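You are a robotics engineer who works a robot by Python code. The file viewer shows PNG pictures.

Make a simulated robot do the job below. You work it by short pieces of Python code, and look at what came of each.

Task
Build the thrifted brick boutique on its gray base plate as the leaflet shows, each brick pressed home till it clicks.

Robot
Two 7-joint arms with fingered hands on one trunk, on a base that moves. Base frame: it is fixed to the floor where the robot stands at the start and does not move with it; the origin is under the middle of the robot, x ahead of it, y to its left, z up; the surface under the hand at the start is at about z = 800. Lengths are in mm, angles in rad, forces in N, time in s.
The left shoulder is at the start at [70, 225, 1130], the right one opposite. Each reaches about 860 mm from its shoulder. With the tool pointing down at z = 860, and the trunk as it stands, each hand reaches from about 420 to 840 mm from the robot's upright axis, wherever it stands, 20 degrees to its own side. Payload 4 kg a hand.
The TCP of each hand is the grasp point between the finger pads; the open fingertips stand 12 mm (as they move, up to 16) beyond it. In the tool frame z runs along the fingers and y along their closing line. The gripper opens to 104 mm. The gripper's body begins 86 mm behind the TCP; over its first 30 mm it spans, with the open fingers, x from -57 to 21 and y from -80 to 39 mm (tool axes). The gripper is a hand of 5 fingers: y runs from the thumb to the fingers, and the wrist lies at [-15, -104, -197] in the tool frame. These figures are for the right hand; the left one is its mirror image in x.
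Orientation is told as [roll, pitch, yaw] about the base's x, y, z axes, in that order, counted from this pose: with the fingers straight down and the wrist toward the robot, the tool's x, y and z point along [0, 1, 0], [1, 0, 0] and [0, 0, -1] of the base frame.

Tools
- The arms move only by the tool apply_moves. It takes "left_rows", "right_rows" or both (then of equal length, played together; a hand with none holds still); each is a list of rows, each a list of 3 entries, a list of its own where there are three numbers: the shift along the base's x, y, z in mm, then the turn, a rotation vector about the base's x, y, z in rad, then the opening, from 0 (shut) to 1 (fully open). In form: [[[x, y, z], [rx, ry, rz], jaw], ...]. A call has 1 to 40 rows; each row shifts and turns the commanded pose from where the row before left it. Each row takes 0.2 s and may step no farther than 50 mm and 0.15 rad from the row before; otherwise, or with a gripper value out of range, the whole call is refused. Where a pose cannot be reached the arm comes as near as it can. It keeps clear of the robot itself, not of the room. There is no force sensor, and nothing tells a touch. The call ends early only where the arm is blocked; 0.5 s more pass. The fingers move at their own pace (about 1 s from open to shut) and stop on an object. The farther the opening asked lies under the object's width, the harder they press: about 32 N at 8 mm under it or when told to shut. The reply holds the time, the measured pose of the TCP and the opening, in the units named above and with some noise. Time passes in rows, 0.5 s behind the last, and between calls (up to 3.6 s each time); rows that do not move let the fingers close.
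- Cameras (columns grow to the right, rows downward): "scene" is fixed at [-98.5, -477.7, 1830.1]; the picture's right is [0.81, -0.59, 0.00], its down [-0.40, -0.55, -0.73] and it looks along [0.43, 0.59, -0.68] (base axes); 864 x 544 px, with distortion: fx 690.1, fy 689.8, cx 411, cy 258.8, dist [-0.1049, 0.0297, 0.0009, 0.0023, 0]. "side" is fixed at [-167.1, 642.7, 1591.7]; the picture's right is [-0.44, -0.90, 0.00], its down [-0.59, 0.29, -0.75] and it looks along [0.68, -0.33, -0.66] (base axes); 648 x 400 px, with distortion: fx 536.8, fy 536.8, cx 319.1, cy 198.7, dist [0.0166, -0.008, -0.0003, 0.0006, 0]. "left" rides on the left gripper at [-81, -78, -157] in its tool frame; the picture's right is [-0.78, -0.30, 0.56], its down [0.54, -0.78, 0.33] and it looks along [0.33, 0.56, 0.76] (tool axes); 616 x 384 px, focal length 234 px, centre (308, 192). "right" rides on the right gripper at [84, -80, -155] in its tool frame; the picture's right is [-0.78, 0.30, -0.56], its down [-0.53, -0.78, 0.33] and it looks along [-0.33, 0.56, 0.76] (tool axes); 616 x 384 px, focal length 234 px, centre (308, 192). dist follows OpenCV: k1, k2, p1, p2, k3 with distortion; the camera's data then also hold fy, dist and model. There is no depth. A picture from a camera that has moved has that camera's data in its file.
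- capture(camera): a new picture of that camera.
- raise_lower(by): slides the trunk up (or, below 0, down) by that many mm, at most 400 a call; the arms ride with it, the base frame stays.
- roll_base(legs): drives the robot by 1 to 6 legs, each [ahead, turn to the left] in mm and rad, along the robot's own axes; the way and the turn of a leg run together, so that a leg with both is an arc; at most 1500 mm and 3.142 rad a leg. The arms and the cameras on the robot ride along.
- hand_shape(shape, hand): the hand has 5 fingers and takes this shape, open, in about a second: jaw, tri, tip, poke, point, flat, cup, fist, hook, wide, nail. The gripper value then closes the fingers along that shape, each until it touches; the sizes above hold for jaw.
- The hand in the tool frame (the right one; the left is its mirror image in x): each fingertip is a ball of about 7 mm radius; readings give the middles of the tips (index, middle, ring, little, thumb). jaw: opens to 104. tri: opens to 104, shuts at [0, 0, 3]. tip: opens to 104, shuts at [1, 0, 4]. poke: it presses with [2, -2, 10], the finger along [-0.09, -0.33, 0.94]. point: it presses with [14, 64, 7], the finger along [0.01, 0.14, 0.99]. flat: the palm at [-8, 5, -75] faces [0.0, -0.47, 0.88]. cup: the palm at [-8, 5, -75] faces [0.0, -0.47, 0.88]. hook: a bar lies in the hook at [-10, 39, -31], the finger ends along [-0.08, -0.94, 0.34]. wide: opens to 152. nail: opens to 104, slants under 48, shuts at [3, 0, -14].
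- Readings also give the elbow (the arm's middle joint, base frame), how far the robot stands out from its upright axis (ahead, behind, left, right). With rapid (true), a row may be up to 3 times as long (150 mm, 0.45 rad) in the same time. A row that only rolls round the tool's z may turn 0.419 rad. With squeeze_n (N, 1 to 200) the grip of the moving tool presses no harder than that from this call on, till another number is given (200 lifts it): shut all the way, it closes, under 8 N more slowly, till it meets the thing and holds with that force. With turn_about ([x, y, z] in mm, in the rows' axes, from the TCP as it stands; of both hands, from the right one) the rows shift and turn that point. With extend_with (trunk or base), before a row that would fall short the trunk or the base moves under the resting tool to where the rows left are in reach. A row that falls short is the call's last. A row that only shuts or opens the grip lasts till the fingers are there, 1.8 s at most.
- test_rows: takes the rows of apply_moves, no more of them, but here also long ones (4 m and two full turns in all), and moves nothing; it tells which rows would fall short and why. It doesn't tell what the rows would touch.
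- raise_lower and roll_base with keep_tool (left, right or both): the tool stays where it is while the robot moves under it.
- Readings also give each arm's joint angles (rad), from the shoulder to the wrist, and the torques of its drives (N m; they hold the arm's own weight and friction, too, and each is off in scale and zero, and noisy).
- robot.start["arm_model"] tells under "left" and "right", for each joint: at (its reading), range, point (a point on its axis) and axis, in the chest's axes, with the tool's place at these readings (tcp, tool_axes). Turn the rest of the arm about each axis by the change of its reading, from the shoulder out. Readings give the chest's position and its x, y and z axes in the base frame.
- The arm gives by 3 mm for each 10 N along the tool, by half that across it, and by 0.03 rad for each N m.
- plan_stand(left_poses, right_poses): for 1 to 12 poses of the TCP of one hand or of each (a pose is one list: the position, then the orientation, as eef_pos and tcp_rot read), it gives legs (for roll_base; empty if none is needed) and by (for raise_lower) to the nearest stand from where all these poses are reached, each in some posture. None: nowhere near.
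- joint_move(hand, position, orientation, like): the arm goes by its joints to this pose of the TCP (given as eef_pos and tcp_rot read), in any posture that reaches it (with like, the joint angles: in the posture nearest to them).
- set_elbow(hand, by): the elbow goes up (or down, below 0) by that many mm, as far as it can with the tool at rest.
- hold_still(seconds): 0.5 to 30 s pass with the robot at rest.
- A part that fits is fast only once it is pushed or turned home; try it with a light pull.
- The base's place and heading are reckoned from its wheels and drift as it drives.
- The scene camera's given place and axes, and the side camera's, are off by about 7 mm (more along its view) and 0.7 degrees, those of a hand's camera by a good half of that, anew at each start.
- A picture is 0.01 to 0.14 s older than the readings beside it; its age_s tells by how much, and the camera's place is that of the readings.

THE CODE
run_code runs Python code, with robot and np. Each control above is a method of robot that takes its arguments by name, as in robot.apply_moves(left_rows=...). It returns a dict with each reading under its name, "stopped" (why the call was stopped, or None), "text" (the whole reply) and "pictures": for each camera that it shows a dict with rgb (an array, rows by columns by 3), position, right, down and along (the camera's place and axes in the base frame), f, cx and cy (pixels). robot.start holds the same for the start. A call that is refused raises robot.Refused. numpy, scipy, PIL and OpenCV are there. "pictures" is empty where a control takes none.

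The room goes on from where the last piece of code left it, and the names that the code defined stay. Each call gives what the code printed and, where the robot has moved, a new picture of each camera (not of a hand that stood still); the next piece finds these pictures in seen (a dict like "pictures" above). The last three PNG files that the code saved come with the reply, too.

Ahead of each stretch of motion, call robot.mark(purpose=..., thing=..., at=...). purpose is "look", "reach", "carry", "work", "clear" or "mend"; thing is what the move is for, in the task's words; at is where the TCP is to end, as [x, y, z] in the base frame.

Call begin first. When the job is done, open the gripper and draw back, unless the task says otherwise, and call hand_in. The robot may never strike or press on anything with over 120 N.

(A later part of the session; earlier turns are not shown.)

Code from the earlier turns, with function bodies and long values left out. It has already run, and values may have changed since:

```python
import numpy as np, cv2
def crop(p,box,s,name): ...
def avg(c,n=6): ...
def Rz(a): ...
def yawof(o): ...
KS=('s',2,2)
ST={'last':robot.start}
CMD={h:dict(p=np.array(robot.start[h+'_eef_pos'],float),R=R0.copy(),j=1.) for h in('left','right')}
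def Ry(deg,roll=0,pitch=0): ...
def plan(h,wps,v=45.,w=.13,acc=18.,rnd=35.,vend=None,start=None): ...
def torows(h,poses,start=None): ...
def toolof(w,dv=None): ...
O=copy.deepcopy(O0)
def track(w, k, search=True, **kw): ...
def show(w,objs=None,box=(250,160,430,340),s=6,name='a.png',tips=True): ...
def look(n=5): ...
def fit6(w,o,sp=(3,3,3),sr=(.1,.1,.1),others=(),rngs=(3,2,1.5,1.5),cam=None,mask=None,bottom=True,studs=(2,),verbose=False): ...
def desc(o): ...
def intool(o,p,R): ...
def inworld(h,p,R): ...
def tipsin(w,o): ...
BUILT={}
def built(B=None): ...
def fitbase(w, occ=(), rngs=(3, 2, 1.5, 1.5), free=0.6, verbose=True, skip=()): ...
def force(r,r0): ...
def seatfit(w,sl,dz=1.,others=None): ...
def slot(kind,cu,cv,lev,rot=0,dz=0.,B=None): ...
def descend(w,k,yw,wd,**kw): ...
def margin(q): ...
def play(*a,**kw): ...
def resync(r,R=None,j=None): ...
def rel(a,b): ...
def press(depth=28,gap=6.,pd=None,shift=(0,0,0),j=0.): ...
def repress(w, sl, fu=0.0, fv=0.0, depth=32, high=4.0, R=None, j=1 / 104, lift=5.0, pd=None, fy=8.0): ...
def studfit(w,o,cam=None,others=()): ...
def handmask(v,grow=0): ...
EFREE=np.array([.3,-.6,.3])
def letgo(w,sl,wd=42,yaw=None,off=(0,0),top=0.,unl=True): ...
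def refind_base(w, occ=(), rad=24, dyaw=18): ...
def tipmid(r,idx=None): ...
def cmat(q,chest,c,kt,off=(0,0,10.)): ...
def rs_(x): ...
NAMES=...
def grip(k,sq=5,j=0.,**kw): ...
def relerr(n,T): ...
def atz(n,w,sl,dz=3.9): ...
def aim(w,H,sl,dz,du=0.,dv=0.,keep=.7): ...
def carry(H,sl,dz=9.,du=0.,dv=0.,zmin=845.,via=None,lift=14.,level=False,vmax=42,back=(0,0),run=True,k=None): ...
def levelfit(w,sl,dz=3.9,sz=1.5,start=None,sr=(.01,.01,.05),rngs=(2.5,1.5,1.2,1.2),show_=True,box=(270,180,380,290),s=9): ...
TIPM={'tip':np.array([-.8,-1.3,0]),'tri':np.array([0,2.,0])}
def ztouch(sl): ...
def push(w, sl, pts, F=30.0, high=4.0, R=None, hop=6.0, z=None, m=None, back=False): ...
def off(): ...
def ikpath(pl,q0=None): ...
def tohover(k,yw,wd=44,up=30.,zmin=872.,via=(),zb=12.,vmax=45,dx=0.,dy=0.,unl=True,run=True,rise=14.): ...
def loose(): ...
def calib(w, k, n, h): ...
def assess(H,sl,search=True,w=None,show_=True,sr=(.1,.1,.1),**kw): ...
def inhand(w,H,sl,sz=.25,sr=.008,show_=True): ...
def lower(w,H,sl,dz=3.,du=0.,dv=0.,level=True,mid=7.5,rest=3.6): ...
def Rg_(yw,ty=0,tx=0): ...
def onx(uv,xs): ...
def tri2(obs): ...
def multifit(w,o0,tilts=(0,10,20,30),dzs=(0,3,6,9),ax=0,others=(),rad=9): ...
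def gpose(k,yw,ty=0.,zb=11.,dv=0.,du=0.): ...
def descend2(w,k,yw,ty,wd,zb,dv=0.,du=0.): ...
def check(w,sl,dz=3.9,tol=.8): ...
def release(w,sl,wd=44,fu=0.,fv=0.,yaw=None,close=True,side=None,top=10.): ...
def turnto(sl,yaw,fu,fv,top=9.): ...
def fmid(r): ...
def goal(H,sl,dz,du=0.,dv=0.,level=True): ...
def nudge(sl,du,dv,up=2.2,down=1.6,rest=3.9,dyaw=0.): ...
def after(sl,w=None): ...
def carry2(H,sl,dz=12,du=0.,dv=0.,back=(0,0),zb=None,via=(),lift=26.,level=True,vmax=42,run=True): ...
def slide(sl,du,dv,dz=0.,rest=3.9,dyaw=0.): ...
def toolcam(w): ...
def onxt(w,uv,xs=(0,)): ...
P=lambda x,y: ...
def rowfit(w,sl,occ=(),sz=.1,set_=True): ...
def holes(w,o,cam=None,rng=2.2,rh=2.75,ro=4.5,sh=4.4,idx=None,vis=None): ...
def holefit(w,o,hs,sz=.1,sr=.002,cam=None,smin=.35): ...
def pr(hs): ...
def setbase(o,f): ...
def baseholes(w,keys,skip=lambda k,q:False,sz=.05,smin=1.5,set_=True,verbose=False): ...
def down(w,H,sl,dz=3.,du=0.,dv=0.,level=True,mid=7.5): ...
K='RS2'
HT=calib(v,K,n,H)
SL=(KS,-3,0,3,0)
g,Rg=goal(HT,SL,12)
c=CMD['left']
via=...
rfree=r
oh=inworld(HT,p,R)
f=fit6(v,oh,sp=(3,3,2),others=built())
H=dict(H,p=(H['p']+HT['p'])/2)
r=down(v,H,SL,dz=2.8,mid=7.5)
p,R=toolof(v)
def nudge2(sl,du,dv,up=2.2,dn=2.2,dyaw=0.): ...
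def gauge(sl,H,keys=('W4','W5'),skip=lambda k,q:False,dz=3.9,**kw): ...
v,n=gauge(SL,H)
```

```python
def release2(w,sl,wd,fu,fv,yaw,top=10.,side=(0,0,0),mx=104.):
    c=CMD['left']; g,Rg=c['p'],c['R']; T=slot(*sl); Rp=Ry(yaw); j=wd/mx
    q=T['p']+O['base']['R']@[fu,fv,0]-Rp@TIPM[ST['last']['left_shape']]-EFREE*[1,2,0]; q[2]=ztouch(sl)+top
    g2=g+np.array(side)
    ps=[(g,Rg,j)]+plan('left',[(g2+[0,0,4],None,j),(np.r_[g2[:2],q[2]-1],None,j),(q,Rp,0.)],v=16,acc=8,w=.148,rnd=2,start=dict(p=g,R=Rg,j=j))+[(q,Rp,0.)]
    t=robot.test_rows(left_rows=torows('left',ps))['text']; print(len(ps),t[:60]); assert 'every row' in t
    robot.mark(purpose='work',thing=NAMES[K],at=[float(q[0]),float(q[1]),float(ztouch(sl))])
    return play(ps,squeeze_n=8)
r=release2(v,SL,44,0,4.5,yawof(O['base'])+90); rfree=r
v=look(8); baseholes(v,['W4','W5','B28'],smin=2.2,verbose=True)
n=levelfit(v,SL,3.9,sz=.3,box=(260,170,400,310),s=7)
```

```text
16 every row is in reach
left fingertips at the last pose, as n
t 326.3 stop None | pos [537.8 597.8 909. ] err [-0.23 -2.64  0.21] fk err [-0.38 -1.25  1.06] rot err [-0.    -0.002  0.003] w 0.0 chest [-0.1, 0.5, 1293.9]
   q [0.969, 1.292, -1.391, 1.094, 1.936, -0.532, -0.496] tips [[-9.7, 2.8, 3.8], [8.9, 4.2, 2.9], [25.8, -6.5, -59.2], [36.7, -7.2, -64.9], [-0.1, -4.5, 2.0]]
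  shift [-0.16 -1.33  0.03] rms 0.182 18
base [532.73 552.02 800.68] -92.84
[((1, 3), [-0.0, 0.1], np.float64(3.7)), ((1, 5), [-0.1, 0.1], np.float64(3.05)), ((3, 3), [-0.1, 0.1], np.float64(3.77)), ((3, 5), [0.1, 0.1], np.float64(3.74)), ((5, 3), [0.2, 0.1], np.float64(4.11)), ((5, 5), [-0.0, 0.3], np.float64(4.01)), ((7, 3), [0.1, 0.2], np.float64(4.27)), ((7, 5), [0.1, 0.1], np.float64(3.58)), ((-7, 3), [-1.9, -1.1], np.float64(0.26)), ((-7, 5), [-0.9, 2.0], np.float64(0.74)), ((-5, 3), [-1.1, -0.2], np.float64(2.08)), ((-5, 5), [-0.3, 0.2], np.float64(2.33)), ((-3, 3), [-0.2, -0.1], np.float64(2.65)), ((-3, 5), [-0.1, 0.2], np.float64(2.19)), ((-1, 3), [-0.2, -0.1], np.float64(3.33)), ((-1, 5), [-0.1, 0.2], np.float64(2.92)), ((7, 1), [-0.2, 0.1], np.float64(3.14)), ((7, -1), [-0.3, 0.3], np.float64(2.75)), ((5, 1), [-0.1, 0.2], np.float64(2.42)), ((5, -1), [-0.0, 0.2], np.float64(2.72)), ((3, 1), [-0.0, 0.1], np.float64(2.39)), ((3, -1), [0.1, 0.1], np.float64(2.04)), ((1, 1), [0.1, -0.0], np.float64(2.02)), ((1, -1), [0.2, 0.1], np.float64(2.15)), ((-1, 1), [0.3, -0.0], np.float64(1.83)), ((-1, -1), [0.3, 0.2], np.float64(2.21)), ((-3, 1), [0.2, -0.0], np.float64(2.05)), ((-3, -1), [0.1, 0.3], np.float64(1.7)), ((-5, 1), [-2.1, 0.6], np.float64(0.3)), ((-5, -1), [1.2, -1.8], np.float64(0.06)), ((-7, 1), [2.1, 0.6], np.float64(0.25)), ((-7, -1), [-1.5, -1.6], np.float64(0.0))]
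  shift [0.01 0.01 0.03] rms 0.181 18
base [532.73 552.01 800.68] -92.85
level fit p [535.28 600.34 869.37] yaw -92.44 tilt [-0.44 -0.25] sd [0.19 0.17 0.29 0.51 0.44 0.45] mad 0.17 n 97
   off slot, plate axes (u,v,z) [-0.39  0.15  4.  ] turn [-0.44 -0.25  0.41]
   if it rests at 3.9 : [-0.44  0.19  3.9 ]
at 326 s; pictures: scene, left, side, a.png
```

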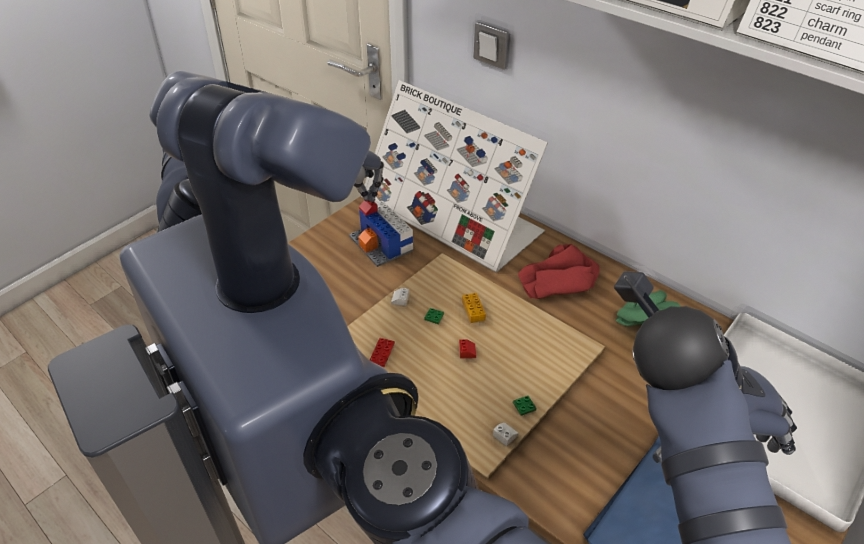

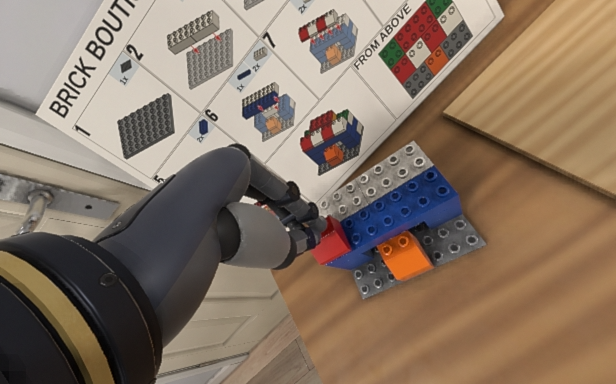

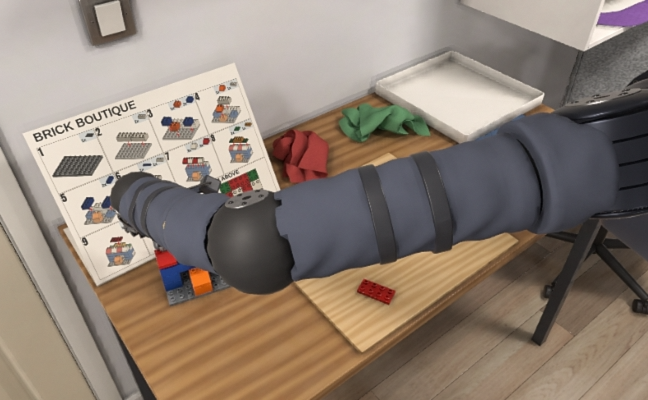

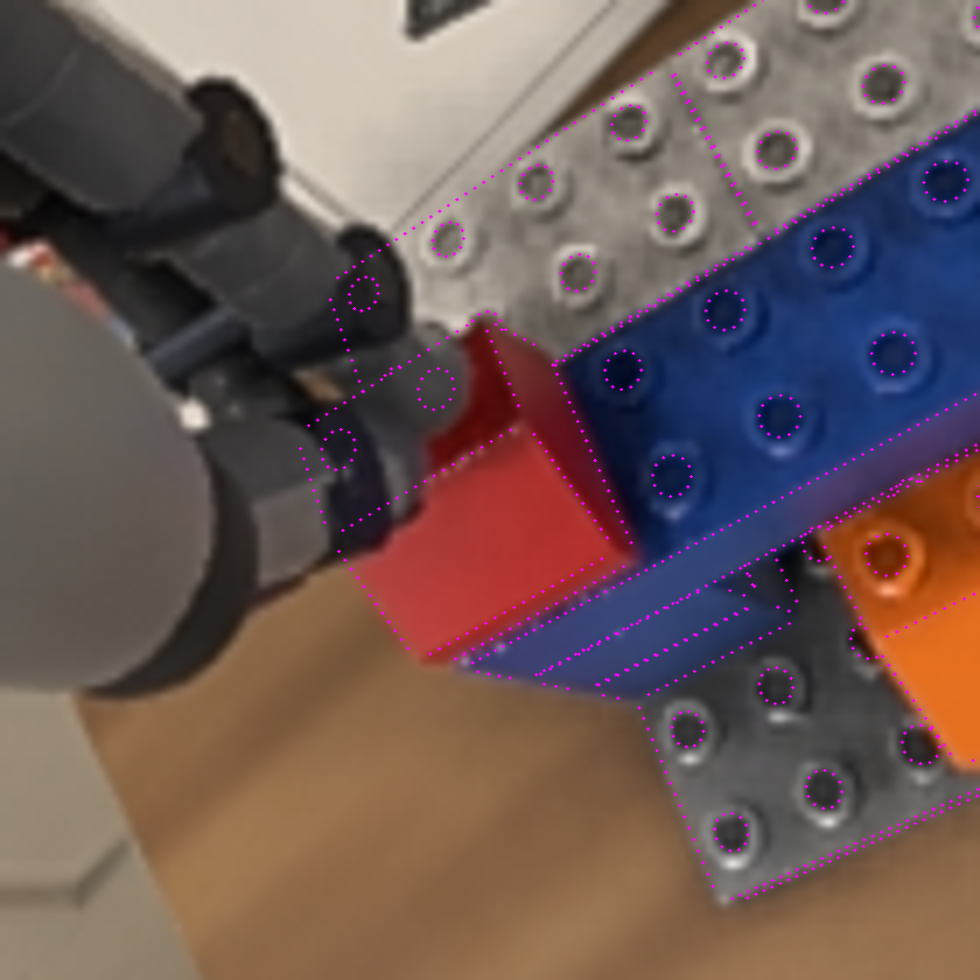

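```python
push(v,SL,[(0,4.5)],F=35,m=fmid(rfree)*[1,.7,0])
v=look(8); B0=dict(O['base']); baseholes(v,['W4','W5','B28'],smin=2.2,sz=1.5); fitbase(v,[slot(*SL)],free=1.5)
n=levelfit(v,SL,0.,sr=(.05,.05,.05),sz=3,box=(260,170,400,310),s=7); seatfit(v,SL); print(tipsin(v,slot(*SL)))
crop(v,(280,190,380,290),9,'b.png')
s2=avg('scene',8); crop(s2,(340,185,430,270),10,'c.png')
```

```text
t 327.8 stop None | pos [538.3 600.8 897.8] err [ 7.02 -2.58 22.81] fk err [ 5.53 -4.96 20.08] rot err [-0.003 -0.039  0.016] w 0.0 chest [-3.2, -5.6, 1293.6]
   q [0.899, 1.267, -1.344, 1.044, 2.025, -0.487, -0.592] tips [[-7.8, 1.1, 4.3], [8.9, 4.2, 2.9], [25.0, -4.4, -65.9], [37.0, -4.8, -70.4], [1.0, -3.3, 2.4]]
force [ 5.6 -1.9 34.9] rows 6
  shift [ 0.19 -1.04 -0.82] rms 0.116 19
base [531.69 551.87 800.68] -92.83
  shift [ 0.01  0.03 -0.85] rms 0.113 19
base [531.72 551.86 800.68] -92.83
base moved [0.31 0.09] 0.01 dv [-0.035 -0.01   1.371  0.003 -0.002 -0.   ] mads {'base': (229, 0.19), 'O22': (36, 1.58), 'B22a': (23, 0.36), 'B22b': (19, 0.34), 'OS': (111, 0.22), 'B24b': (22, 0.53), 'B24a': (19, 0.73), 'W5': (113, 0.23), 'W4': (194, 0.17), 'B28': (297, 0.28)}
level fit p [533.78 599.46 865.87] yaw -92.76 tilt [-2.27 -0.87] sd [0.47 0.36 1.05 1.05 0.59 0.44] mad 0.11 n 100
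   off slot, plate axes (u,v,z) [ 0.45 -0.59  0.49] turn [-2.27 -0.87  0.05]
   if it rests at 0.0 : [ 0.22 -0.35  0.  ]
   seat dz -0.76 tilt [-2. -1.] mad 0.17 | level: dz 0.22 mad 0.27 n 101
[[8.0, 4.8, 28.9], [-8.7, 7.6, 30.4], [-0.7, 0.2, 30.6]]
at 328 s; pictures: scene, right, left, side, a.png, b.png, c.png
```

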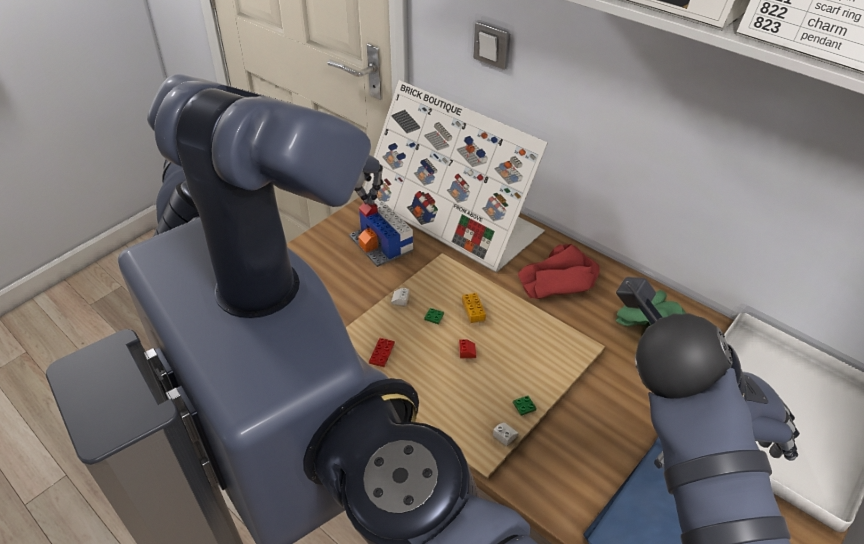

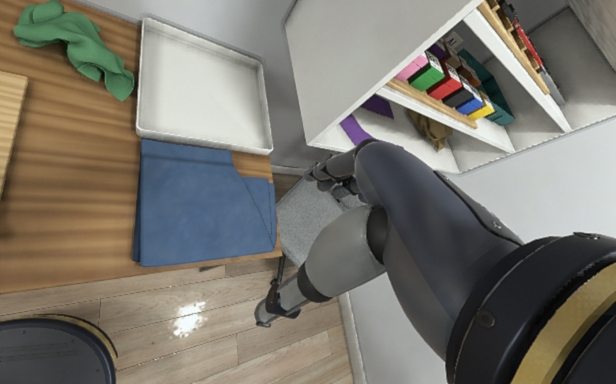

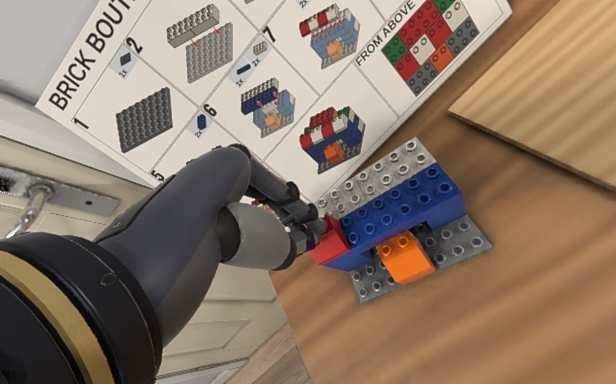

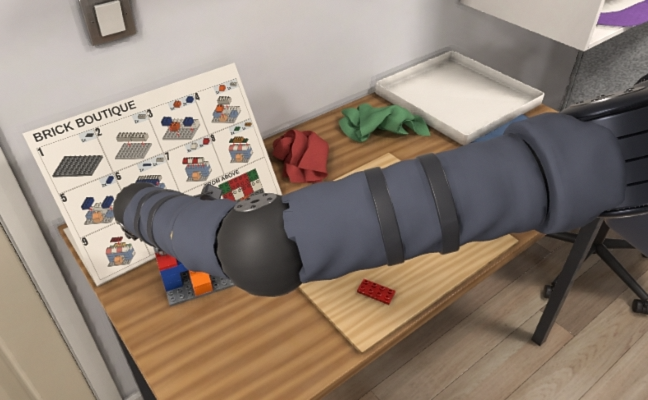

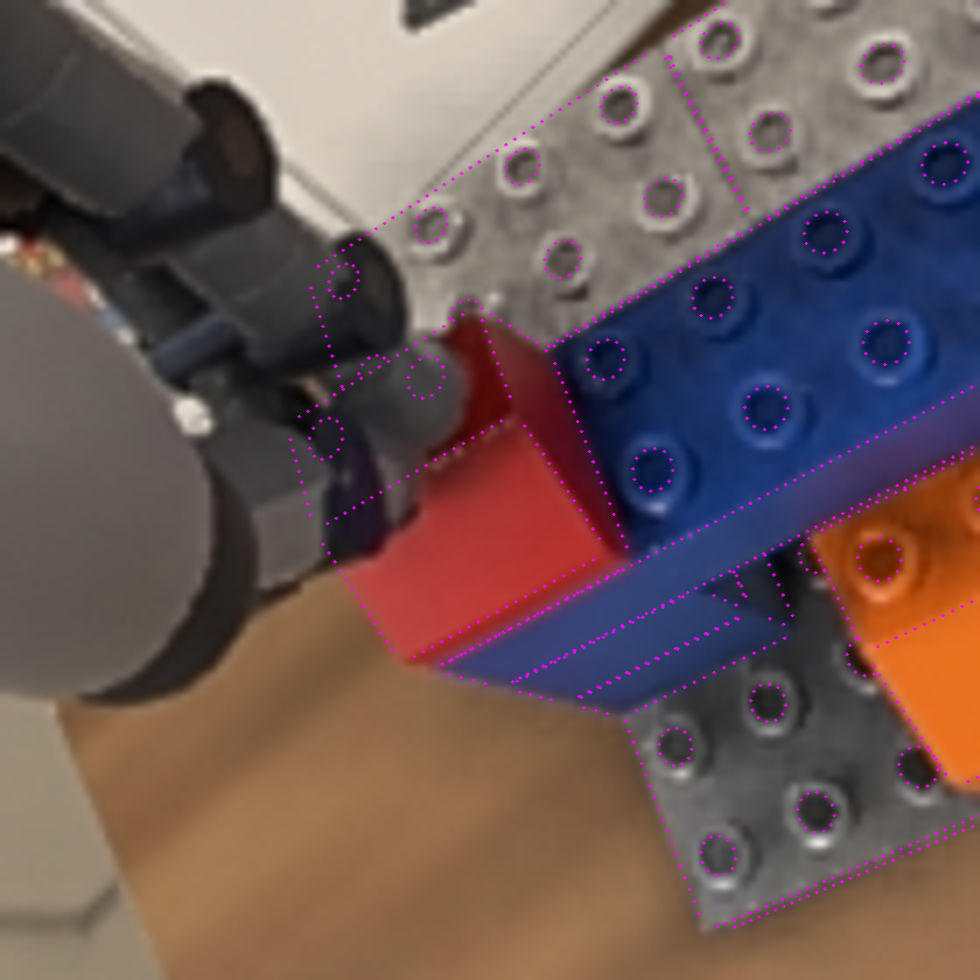

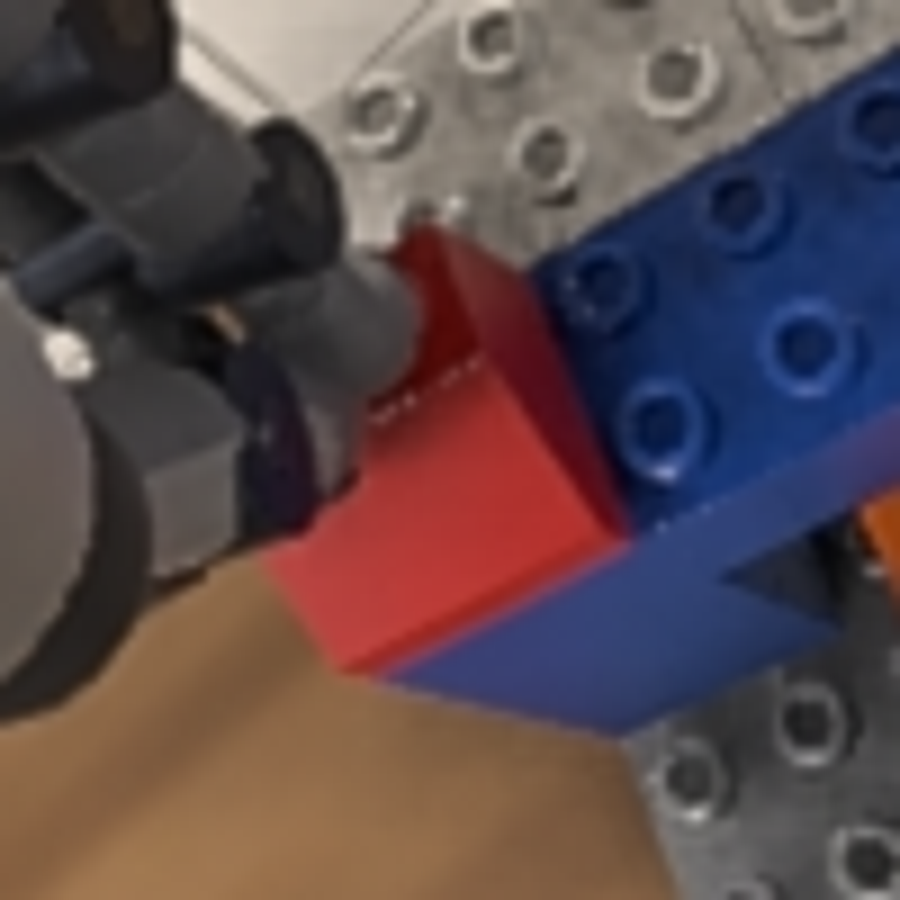

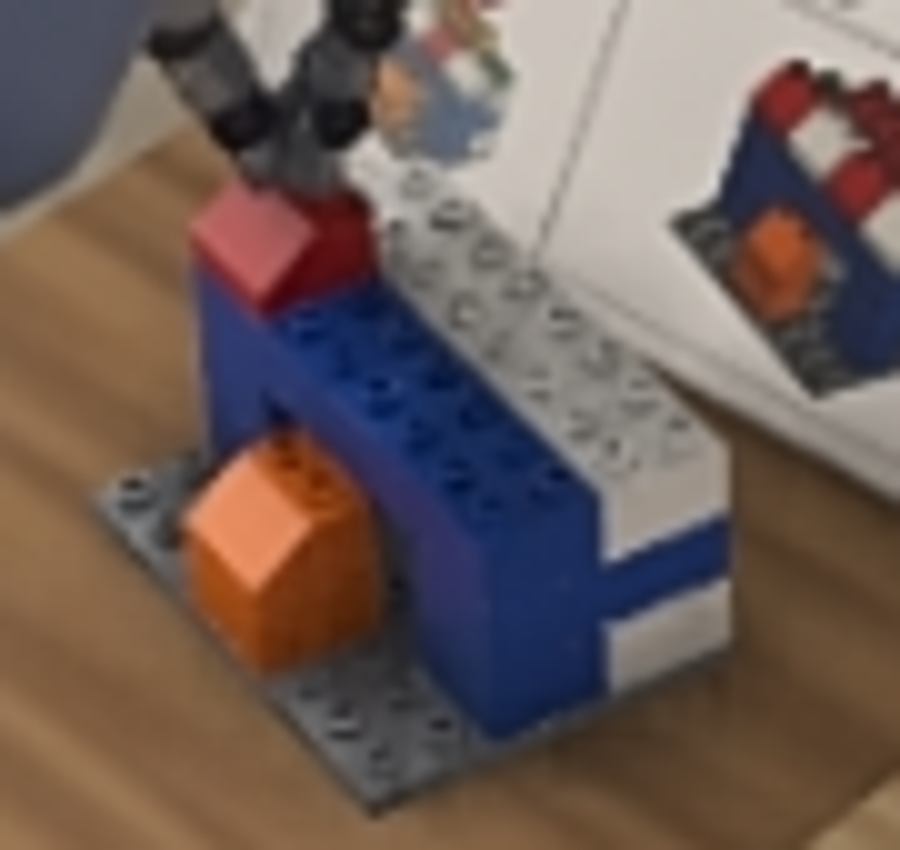

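```python
BUILT[K]=SL; O[K]['on']='plate'; O['base']=B0
K='RS1'; YW=yawof(O[K])-180
r=tohover(K,YW,wd=44,zb=9.3,up=30,zmin=915,dx=-1.8,via=[(np.array([520,440,908.]),Ry(-52),None)])
v=look(); track(v,K); print(desc(O[K])); show(v,loose(),box=(240,160,420,330)); print(tipsin(v,O[K]))
```

```text
rows 25 clear {} (True, np.float64(0.64), array([ 1.03,  0.66, -1.43,  1.26,  1.89, -1.31, -1.76]))
every row is in reach
t 333.1 stop None | pos [479.2 175.1 852.4] err [-0.56 -1.97 -0.95] fk err [-0.26 -1.02 -0.12] rot err [-0.001  0.003  0.007] w 43.2 chest [-0.1, 0.6, 1291.0]
   q [1.045, 0.658, -1.461, 1.264, 1.908, -1.299, -1.751] tips [[-8.8, 28.3, 4.0], [8.1, 29.2, 4.4], [25.4, -7.3, -54.9], [35.5, -8.0, -62.0], [0.5, -30.2, 3.3]]
n 740 mad 0.165
RS1 moved [0.12 0.03] 0.27 now [481.64 175.46 810.35] 54.78 dv [-0.85  -0.256  0.609 -0.     0.001  0.003]
  mads {'Y': 0.26, 'G1': 0.25, 'RP': 0.1, 'WS2': 0.15, 'RS1': 0.18}
p [481.64 175.46 810.35] yaw 54.78 tilt [0. 0.]
[[-30.5, 11.6, 39.1], [-31.3, -5.3, 38.7], [28.1, 2.7, 39.7]]
at 333 s; pictures: scene, right, left, side, a.png
```

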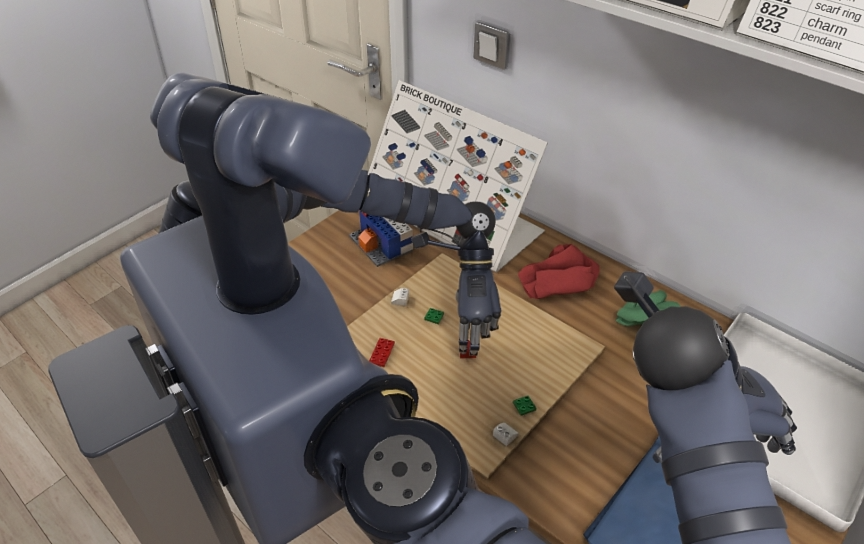

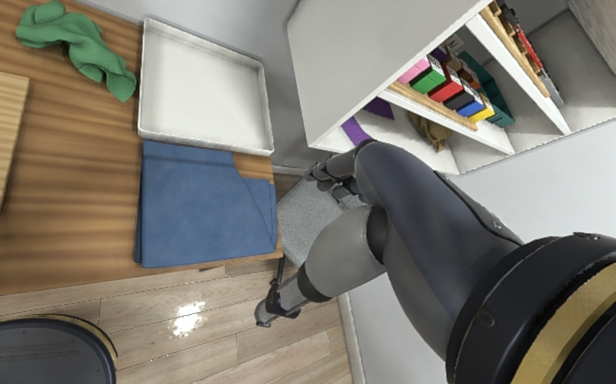

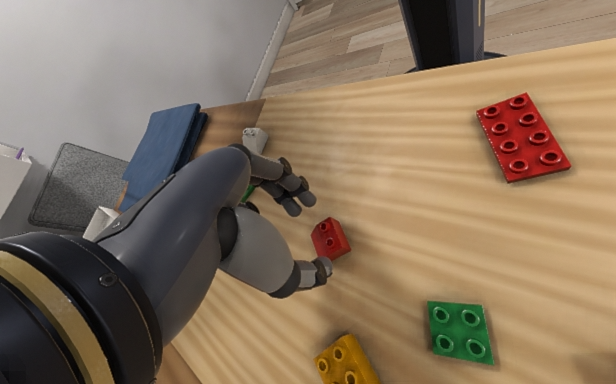

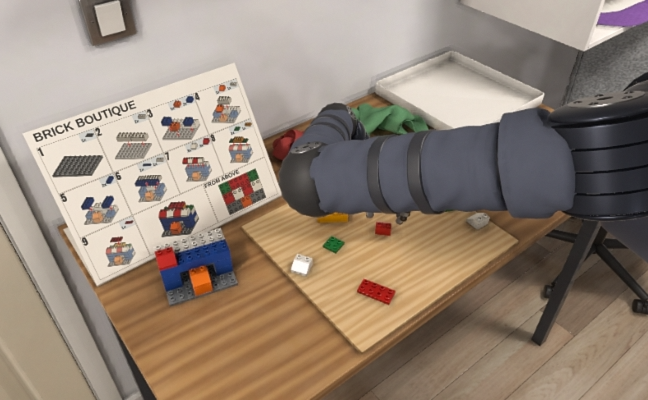

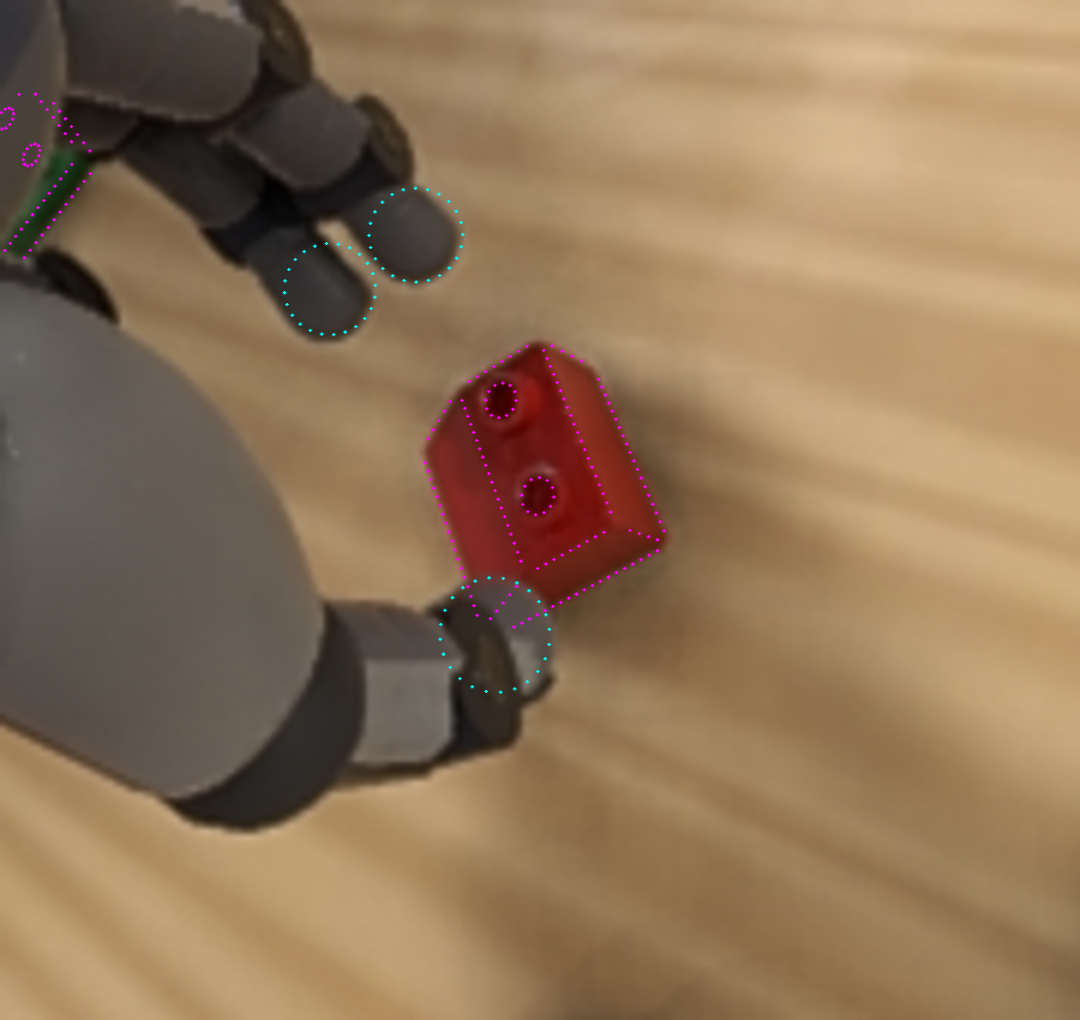

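```python
YW=yawof(O[K])-180
r=descend(v,K,YW,44,zb=9.3,dx=-1.8)
v=look(); track(v,K); tp=tipsin(v,O[K]); print(tp)
assert 7.6<tp[1][2]<11 and tp[0][1]<13
v,n,H=grip(K); HT=calib(v,K,n,H); print(tipsin(v,O[K]))
SL=(KS,1,0,3,0)
g,Rg=goal(HT,SL,12); c=CMD['left']
via=[(np.r_[c['p'][:2]+[2,16],c['p'][2]+44],Ry(YW+10),None),(np.array([505,340,895.]),Ry(-15),None),(np.array([528,500,906.]),Rg,None)]
pl=carry2(HT,SL,dz=12,zb=889,via=via,run=False)
```

```text
clear {}
t 334.2 stop None | pos [481.5 176.4 822.1] err [ 0.27 -1.07 -1.52] fk err [ 0.12 -1.21  0.15] rot err [-0.001  0.003  0.003] w 43.2 chest [-0.1, 0.5, 1291.0]
   q [1.0, 0.614, -1.456, 1.173, 1.895, -1.281, -1.812] tips [[-8.8, 28.3, 4.0], [8.1, 29.2, 4.4], [25.4, -7.3, -54.9], [35.5, -8.0, -62.0], [0.5, -30.2, 3.3]]
n 700 mad 0.246
RS1 moved [-0.17  0.12] -0.16 now [481.48 175.57 810.35] 54.62 dv [-1.304 -0.519  1.051 -0.001 -0.001  0.001]
  mads {'Y': 0.26, 'G1': 0.28, 'RP': 0.5, 'WS2': 0.2, 'RS1': 0.14}
[[-29.5, 10.6, 9.4], [-30.2, -6.3, 9.0], [29.1, 1.7, 10.0]]
t 335.7 stop None | pos [481.5 176.6 822.5] err [ 0.27 -0.87 -1.12] fk err [-0.42 -0.48  0.07] rot err [-0.001  0.003  0.003] w 26.2 chest [-0.1, 0.5, 1291.0]
   q [1.0, 0.616, -1.457, 1.175, 1.895, -1.281, -1.812] tips [[-8.6, 18.2, 4.6], [8.0, 18.3, 4.1], [24.4, -6.6, -60.1], [36.3, -7.3, -65.6], [-0.1, -22.9, 2.7]]
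held p [482.24 177.35 809.98] yaw 55.15 tilt [0.95 0.17] sd [0.45 0.44 0.79 0.39 0.76 0.58] mad 0.08 n 88
   in tool [ 1.99 -2.79 13.93] tips in brick [[-21.0, 10.8, 9.1], [-21.1, -5.8, 9.9], [20.1, 2.2, 11.2]]
n 757 mad 0.164
RS1 moved [ 0.41 -0.28] -0.3 now [482.64 177.07 810.35] 54.86 dv [-0.96  -0.809  1.255  0.     0.     0.002]
  mads {'Y': 0.31, 'G1': 0.24, 'RP': 0.09, 'WS2': 0.22, 'RS1': 0.18}
in tool [ 2.07 -2.82 13.76] bias [ 0.   -0.07 -0.3 ]
[[-21.1, 10.5, 9.2], [-21.1, -6.1, 9.7], [20.1, 2.2, 11.0]]
36 (True, np.float64(0.42), array([ 0.88,  1.01, -1.16,  1.31,  0.65, -1.48,  1.91])) yaw [ 0.   0.  87.4] every row is in reach
at 336 s; pictures: scene, left, side, a.png
```

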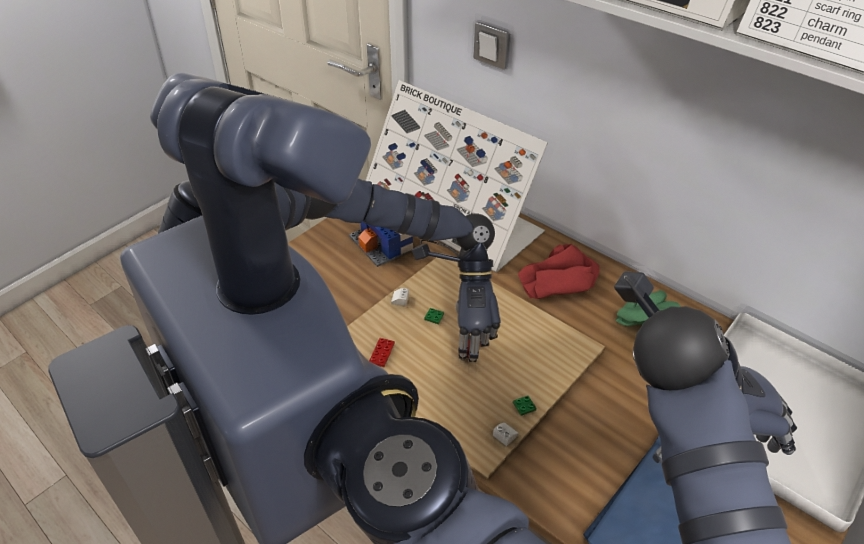

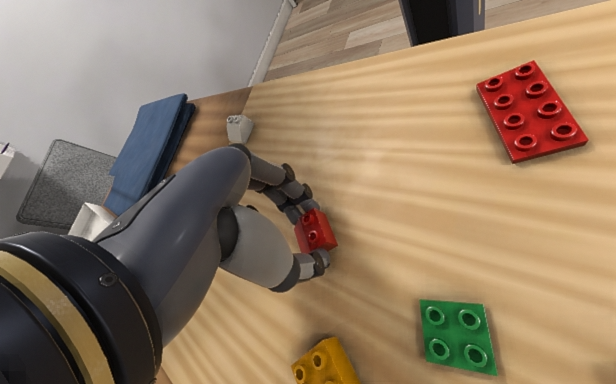

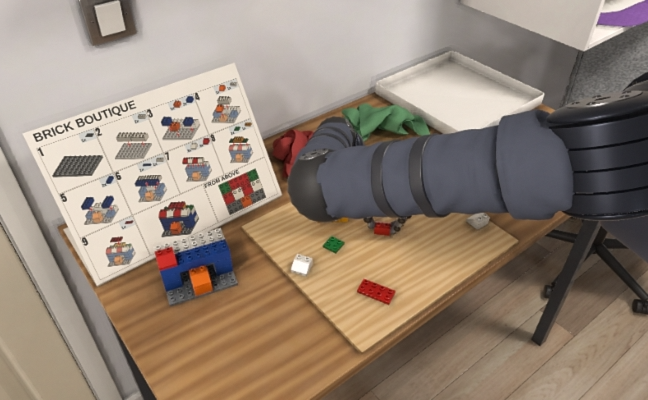

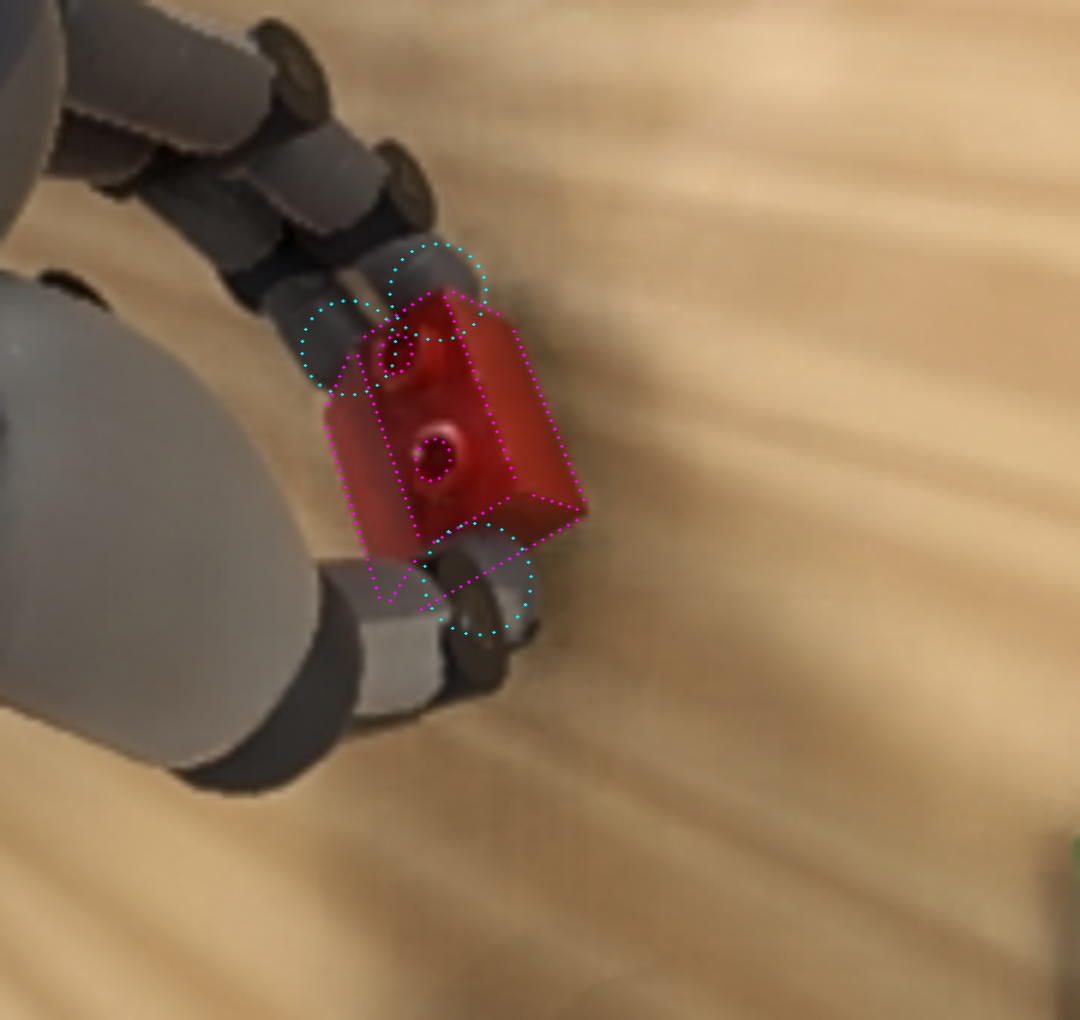

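```python
r=carry2(HT,SL,dz=12,zb=889,via=via); rfree=r
v=look(8); refind_base(v,rad=4.5,dyaw=3); baseholes(v,['W4','W5'])
p,R=toolof(v); oh=inworld(HT,p,R); n=fit6(v,oh,sp=(1.5,1.5,.25),sr=(.008,.008,.03),others=built(),rngs=(2,1.5,1.2)); H=intool(n,p,R); print(desc(n),H['p'].round(2),HT['p'].round(2)); relerr(n,slot(*SL))
f=fit6(v,oh,sp=(3,3,2),others=built()); print('free',desc(f))
show(v,[n,O['base']]+built(),box=(250,130,430,310),s=6)
```

```text
36 (True, np.float64(0.42), array([ 0.88,  1.01, -1.16,  1.31,  0.65, -1.48,  1.91])) yaw [ 0.   0.  87.4] every row is in reach
t 343.3 stop None | pos [534.2 539.7 890.8] err [ 0.37  0.34 -0.04] fk err [-0.54 -0.57 -0.75] rot err [ 0.001 -0.003  0.004] w 25.5 chest [-0.2, -0.5, 1289.5]
   q [0.876, 1.012, -1.15, 1.314, 0.644, -1.489, 1.909] tips [[-8.6, 18.2, 4.6], [10.0, 19.9, 3.7], [24.6, -5.3, -63.9], [36.7, -5.5, -70.3], [1.6, -24.1, 2.4]]
base -> [532.734 552.011 800.676] -92.84563137714503
  shift [0.21 0.47 0.01] rms 0.107 16
base [533.19 551.78 800.68] -92.82
  shift [-0.01  0.    0.01] rms 0.098 16
base [533.19 551.79 800.68] -92.84
p [531.11 536.64 876.9 ] yaw -92.91 tilt [-0.42 -0.21] sd [0.25 0.15 0.24 0.29 0.4  0.47] mad 0.15 n 101 [ 2.76 -3.32 13.73] [ 2.07 -2.82 13.76]
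   off slot, plate axes (u,v,z) [-0.76 -1.33 11.52] turn [-0.42 -0.21 -0.07]
free p [531.14 536.07 877.26] yaw -92.67 tilt [-0.92 -1.27] sd [0.48 0.38 0.71 0.36 0.74 0.52] mad 0.11 n 100
at 343 s; pictures: scene, left, side, a.png
```

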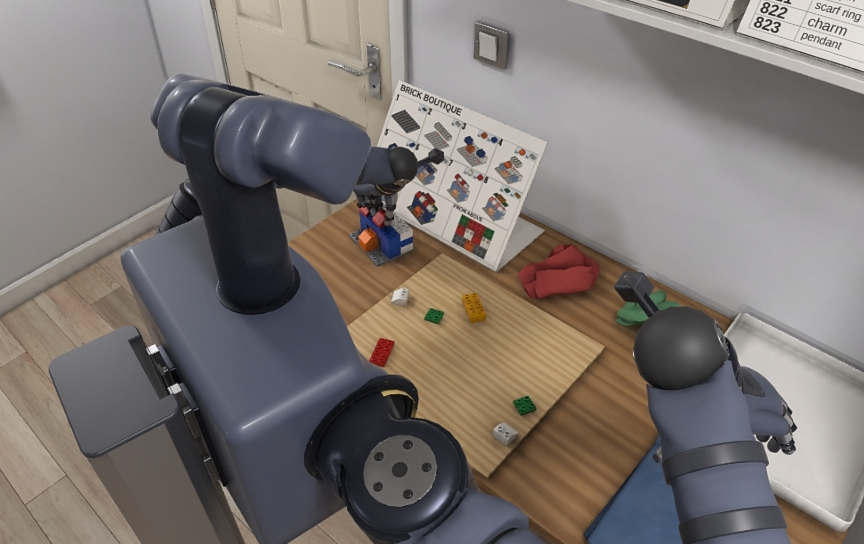

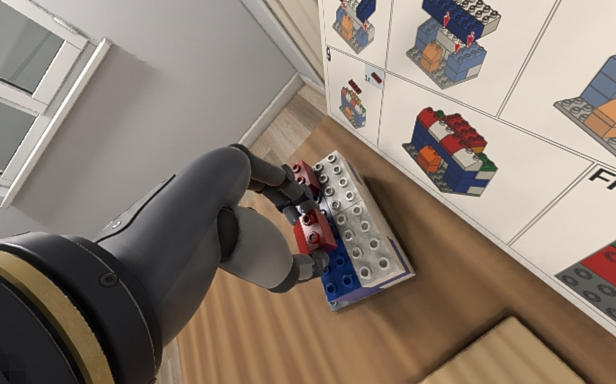

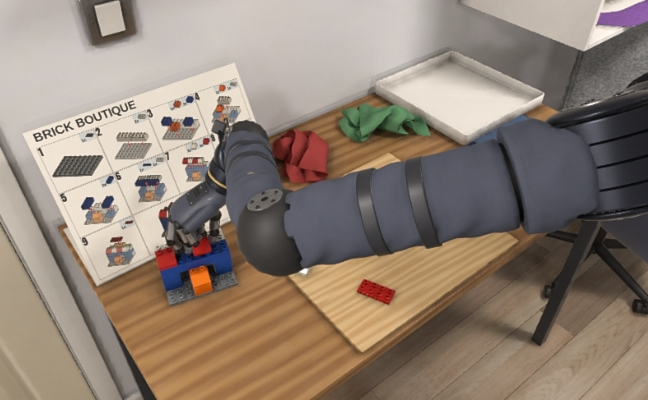

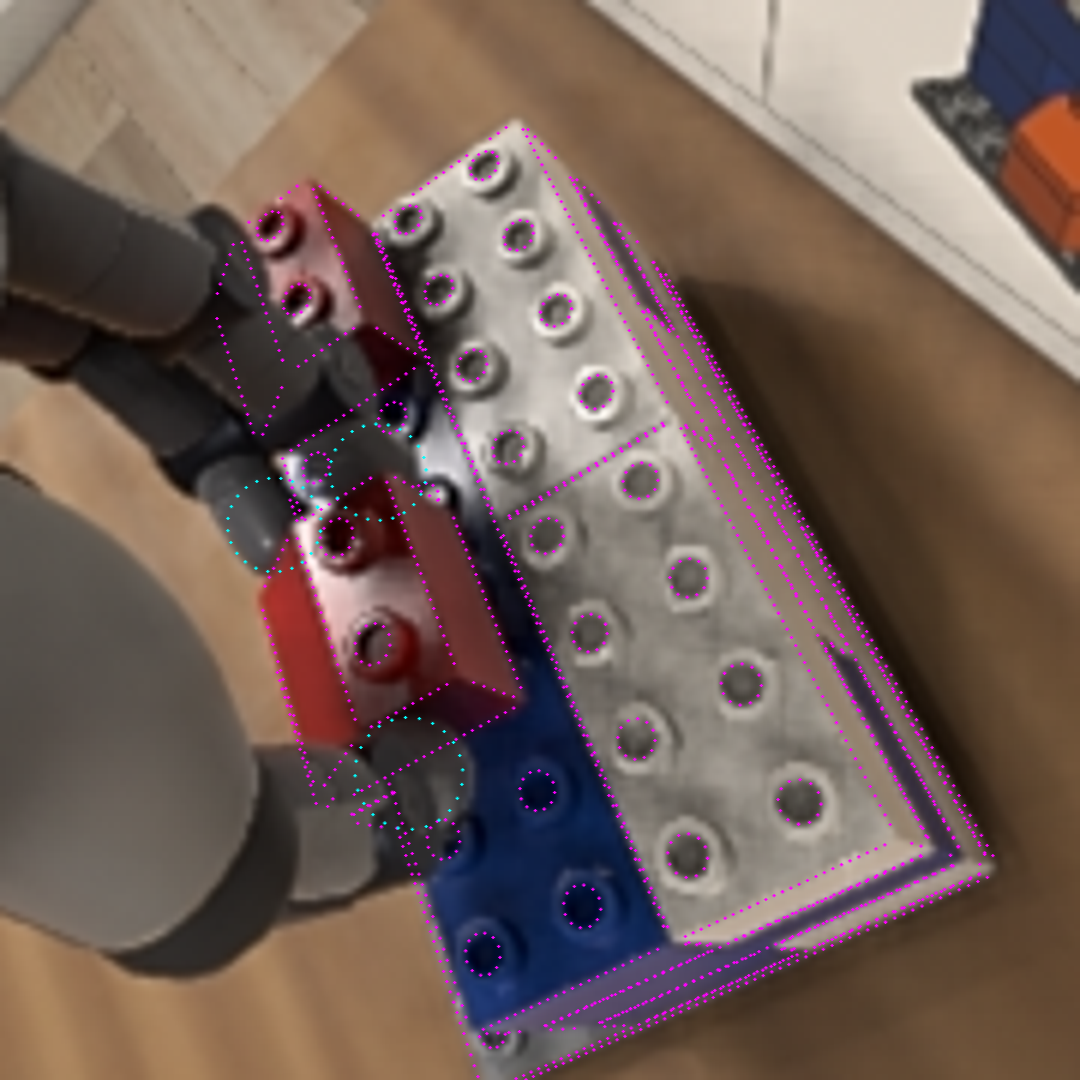

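```python
r=down(v,H,SL,dz=2.6,mid=7.5)
v,n=gauge(SL,H)
```

```text
t 344.2 stop None | pos [535.7 537.5 881.3] err [ 0.58 -1.04 -0.62] fk err [-0.45 -1.06  0.17] rot err [ 0.003 -0.003  0.002] w 25.1 chest [-0.2, -0.5, 1289.5]
   q [0.867, 0.997, -1.152, 1.295, 0.634, -1.475, 1.915] tips [[-8.6, 18.2, 4.6], [10.0, 19.9, 3.7], [24.6, -5.3, -63.9], [36.7, -5.5, -70.3], [1.1, -22.4, 2.8]]
force [ 0.5 -0.4  0.7]
  shift [ 1.06  1.13 -0.02] rms 0.141 16
base [534.27 550.67 800.68] -92.68
  shift [ 0.   -0.02 -0.02] rms 0.136 16
base [534.25 550.67 800.68] -92.69
by hand:
   off slot, plate axes (u,v,z) [ 0.02 -0.4   3.03] turn [-0.35 -0.14 -0.22]
level fit p [534.03 534.4  869.16] yaw -92.69 tilt [ 0.24 -0.14] sd [0.27 0.17 0.28 0.32 0.46 0.47] mad 0.13 n 96
   off slot, plate axes (u,v,z) [0.26 0.54 3.78] turn [ 0.24 -0.14 -0.01]
   if it rests at 3.9 : [0.32 0.6  3.9 ]
[((-1, 1), [-0.2, -0.4], np.float64(3.72)), ((1, 1), [-0.1, -0.3], np.float64(2.78))]
[ 1.82 -3.57 12.98]
at 344 s; pictures: scene, left, side, a.png
```

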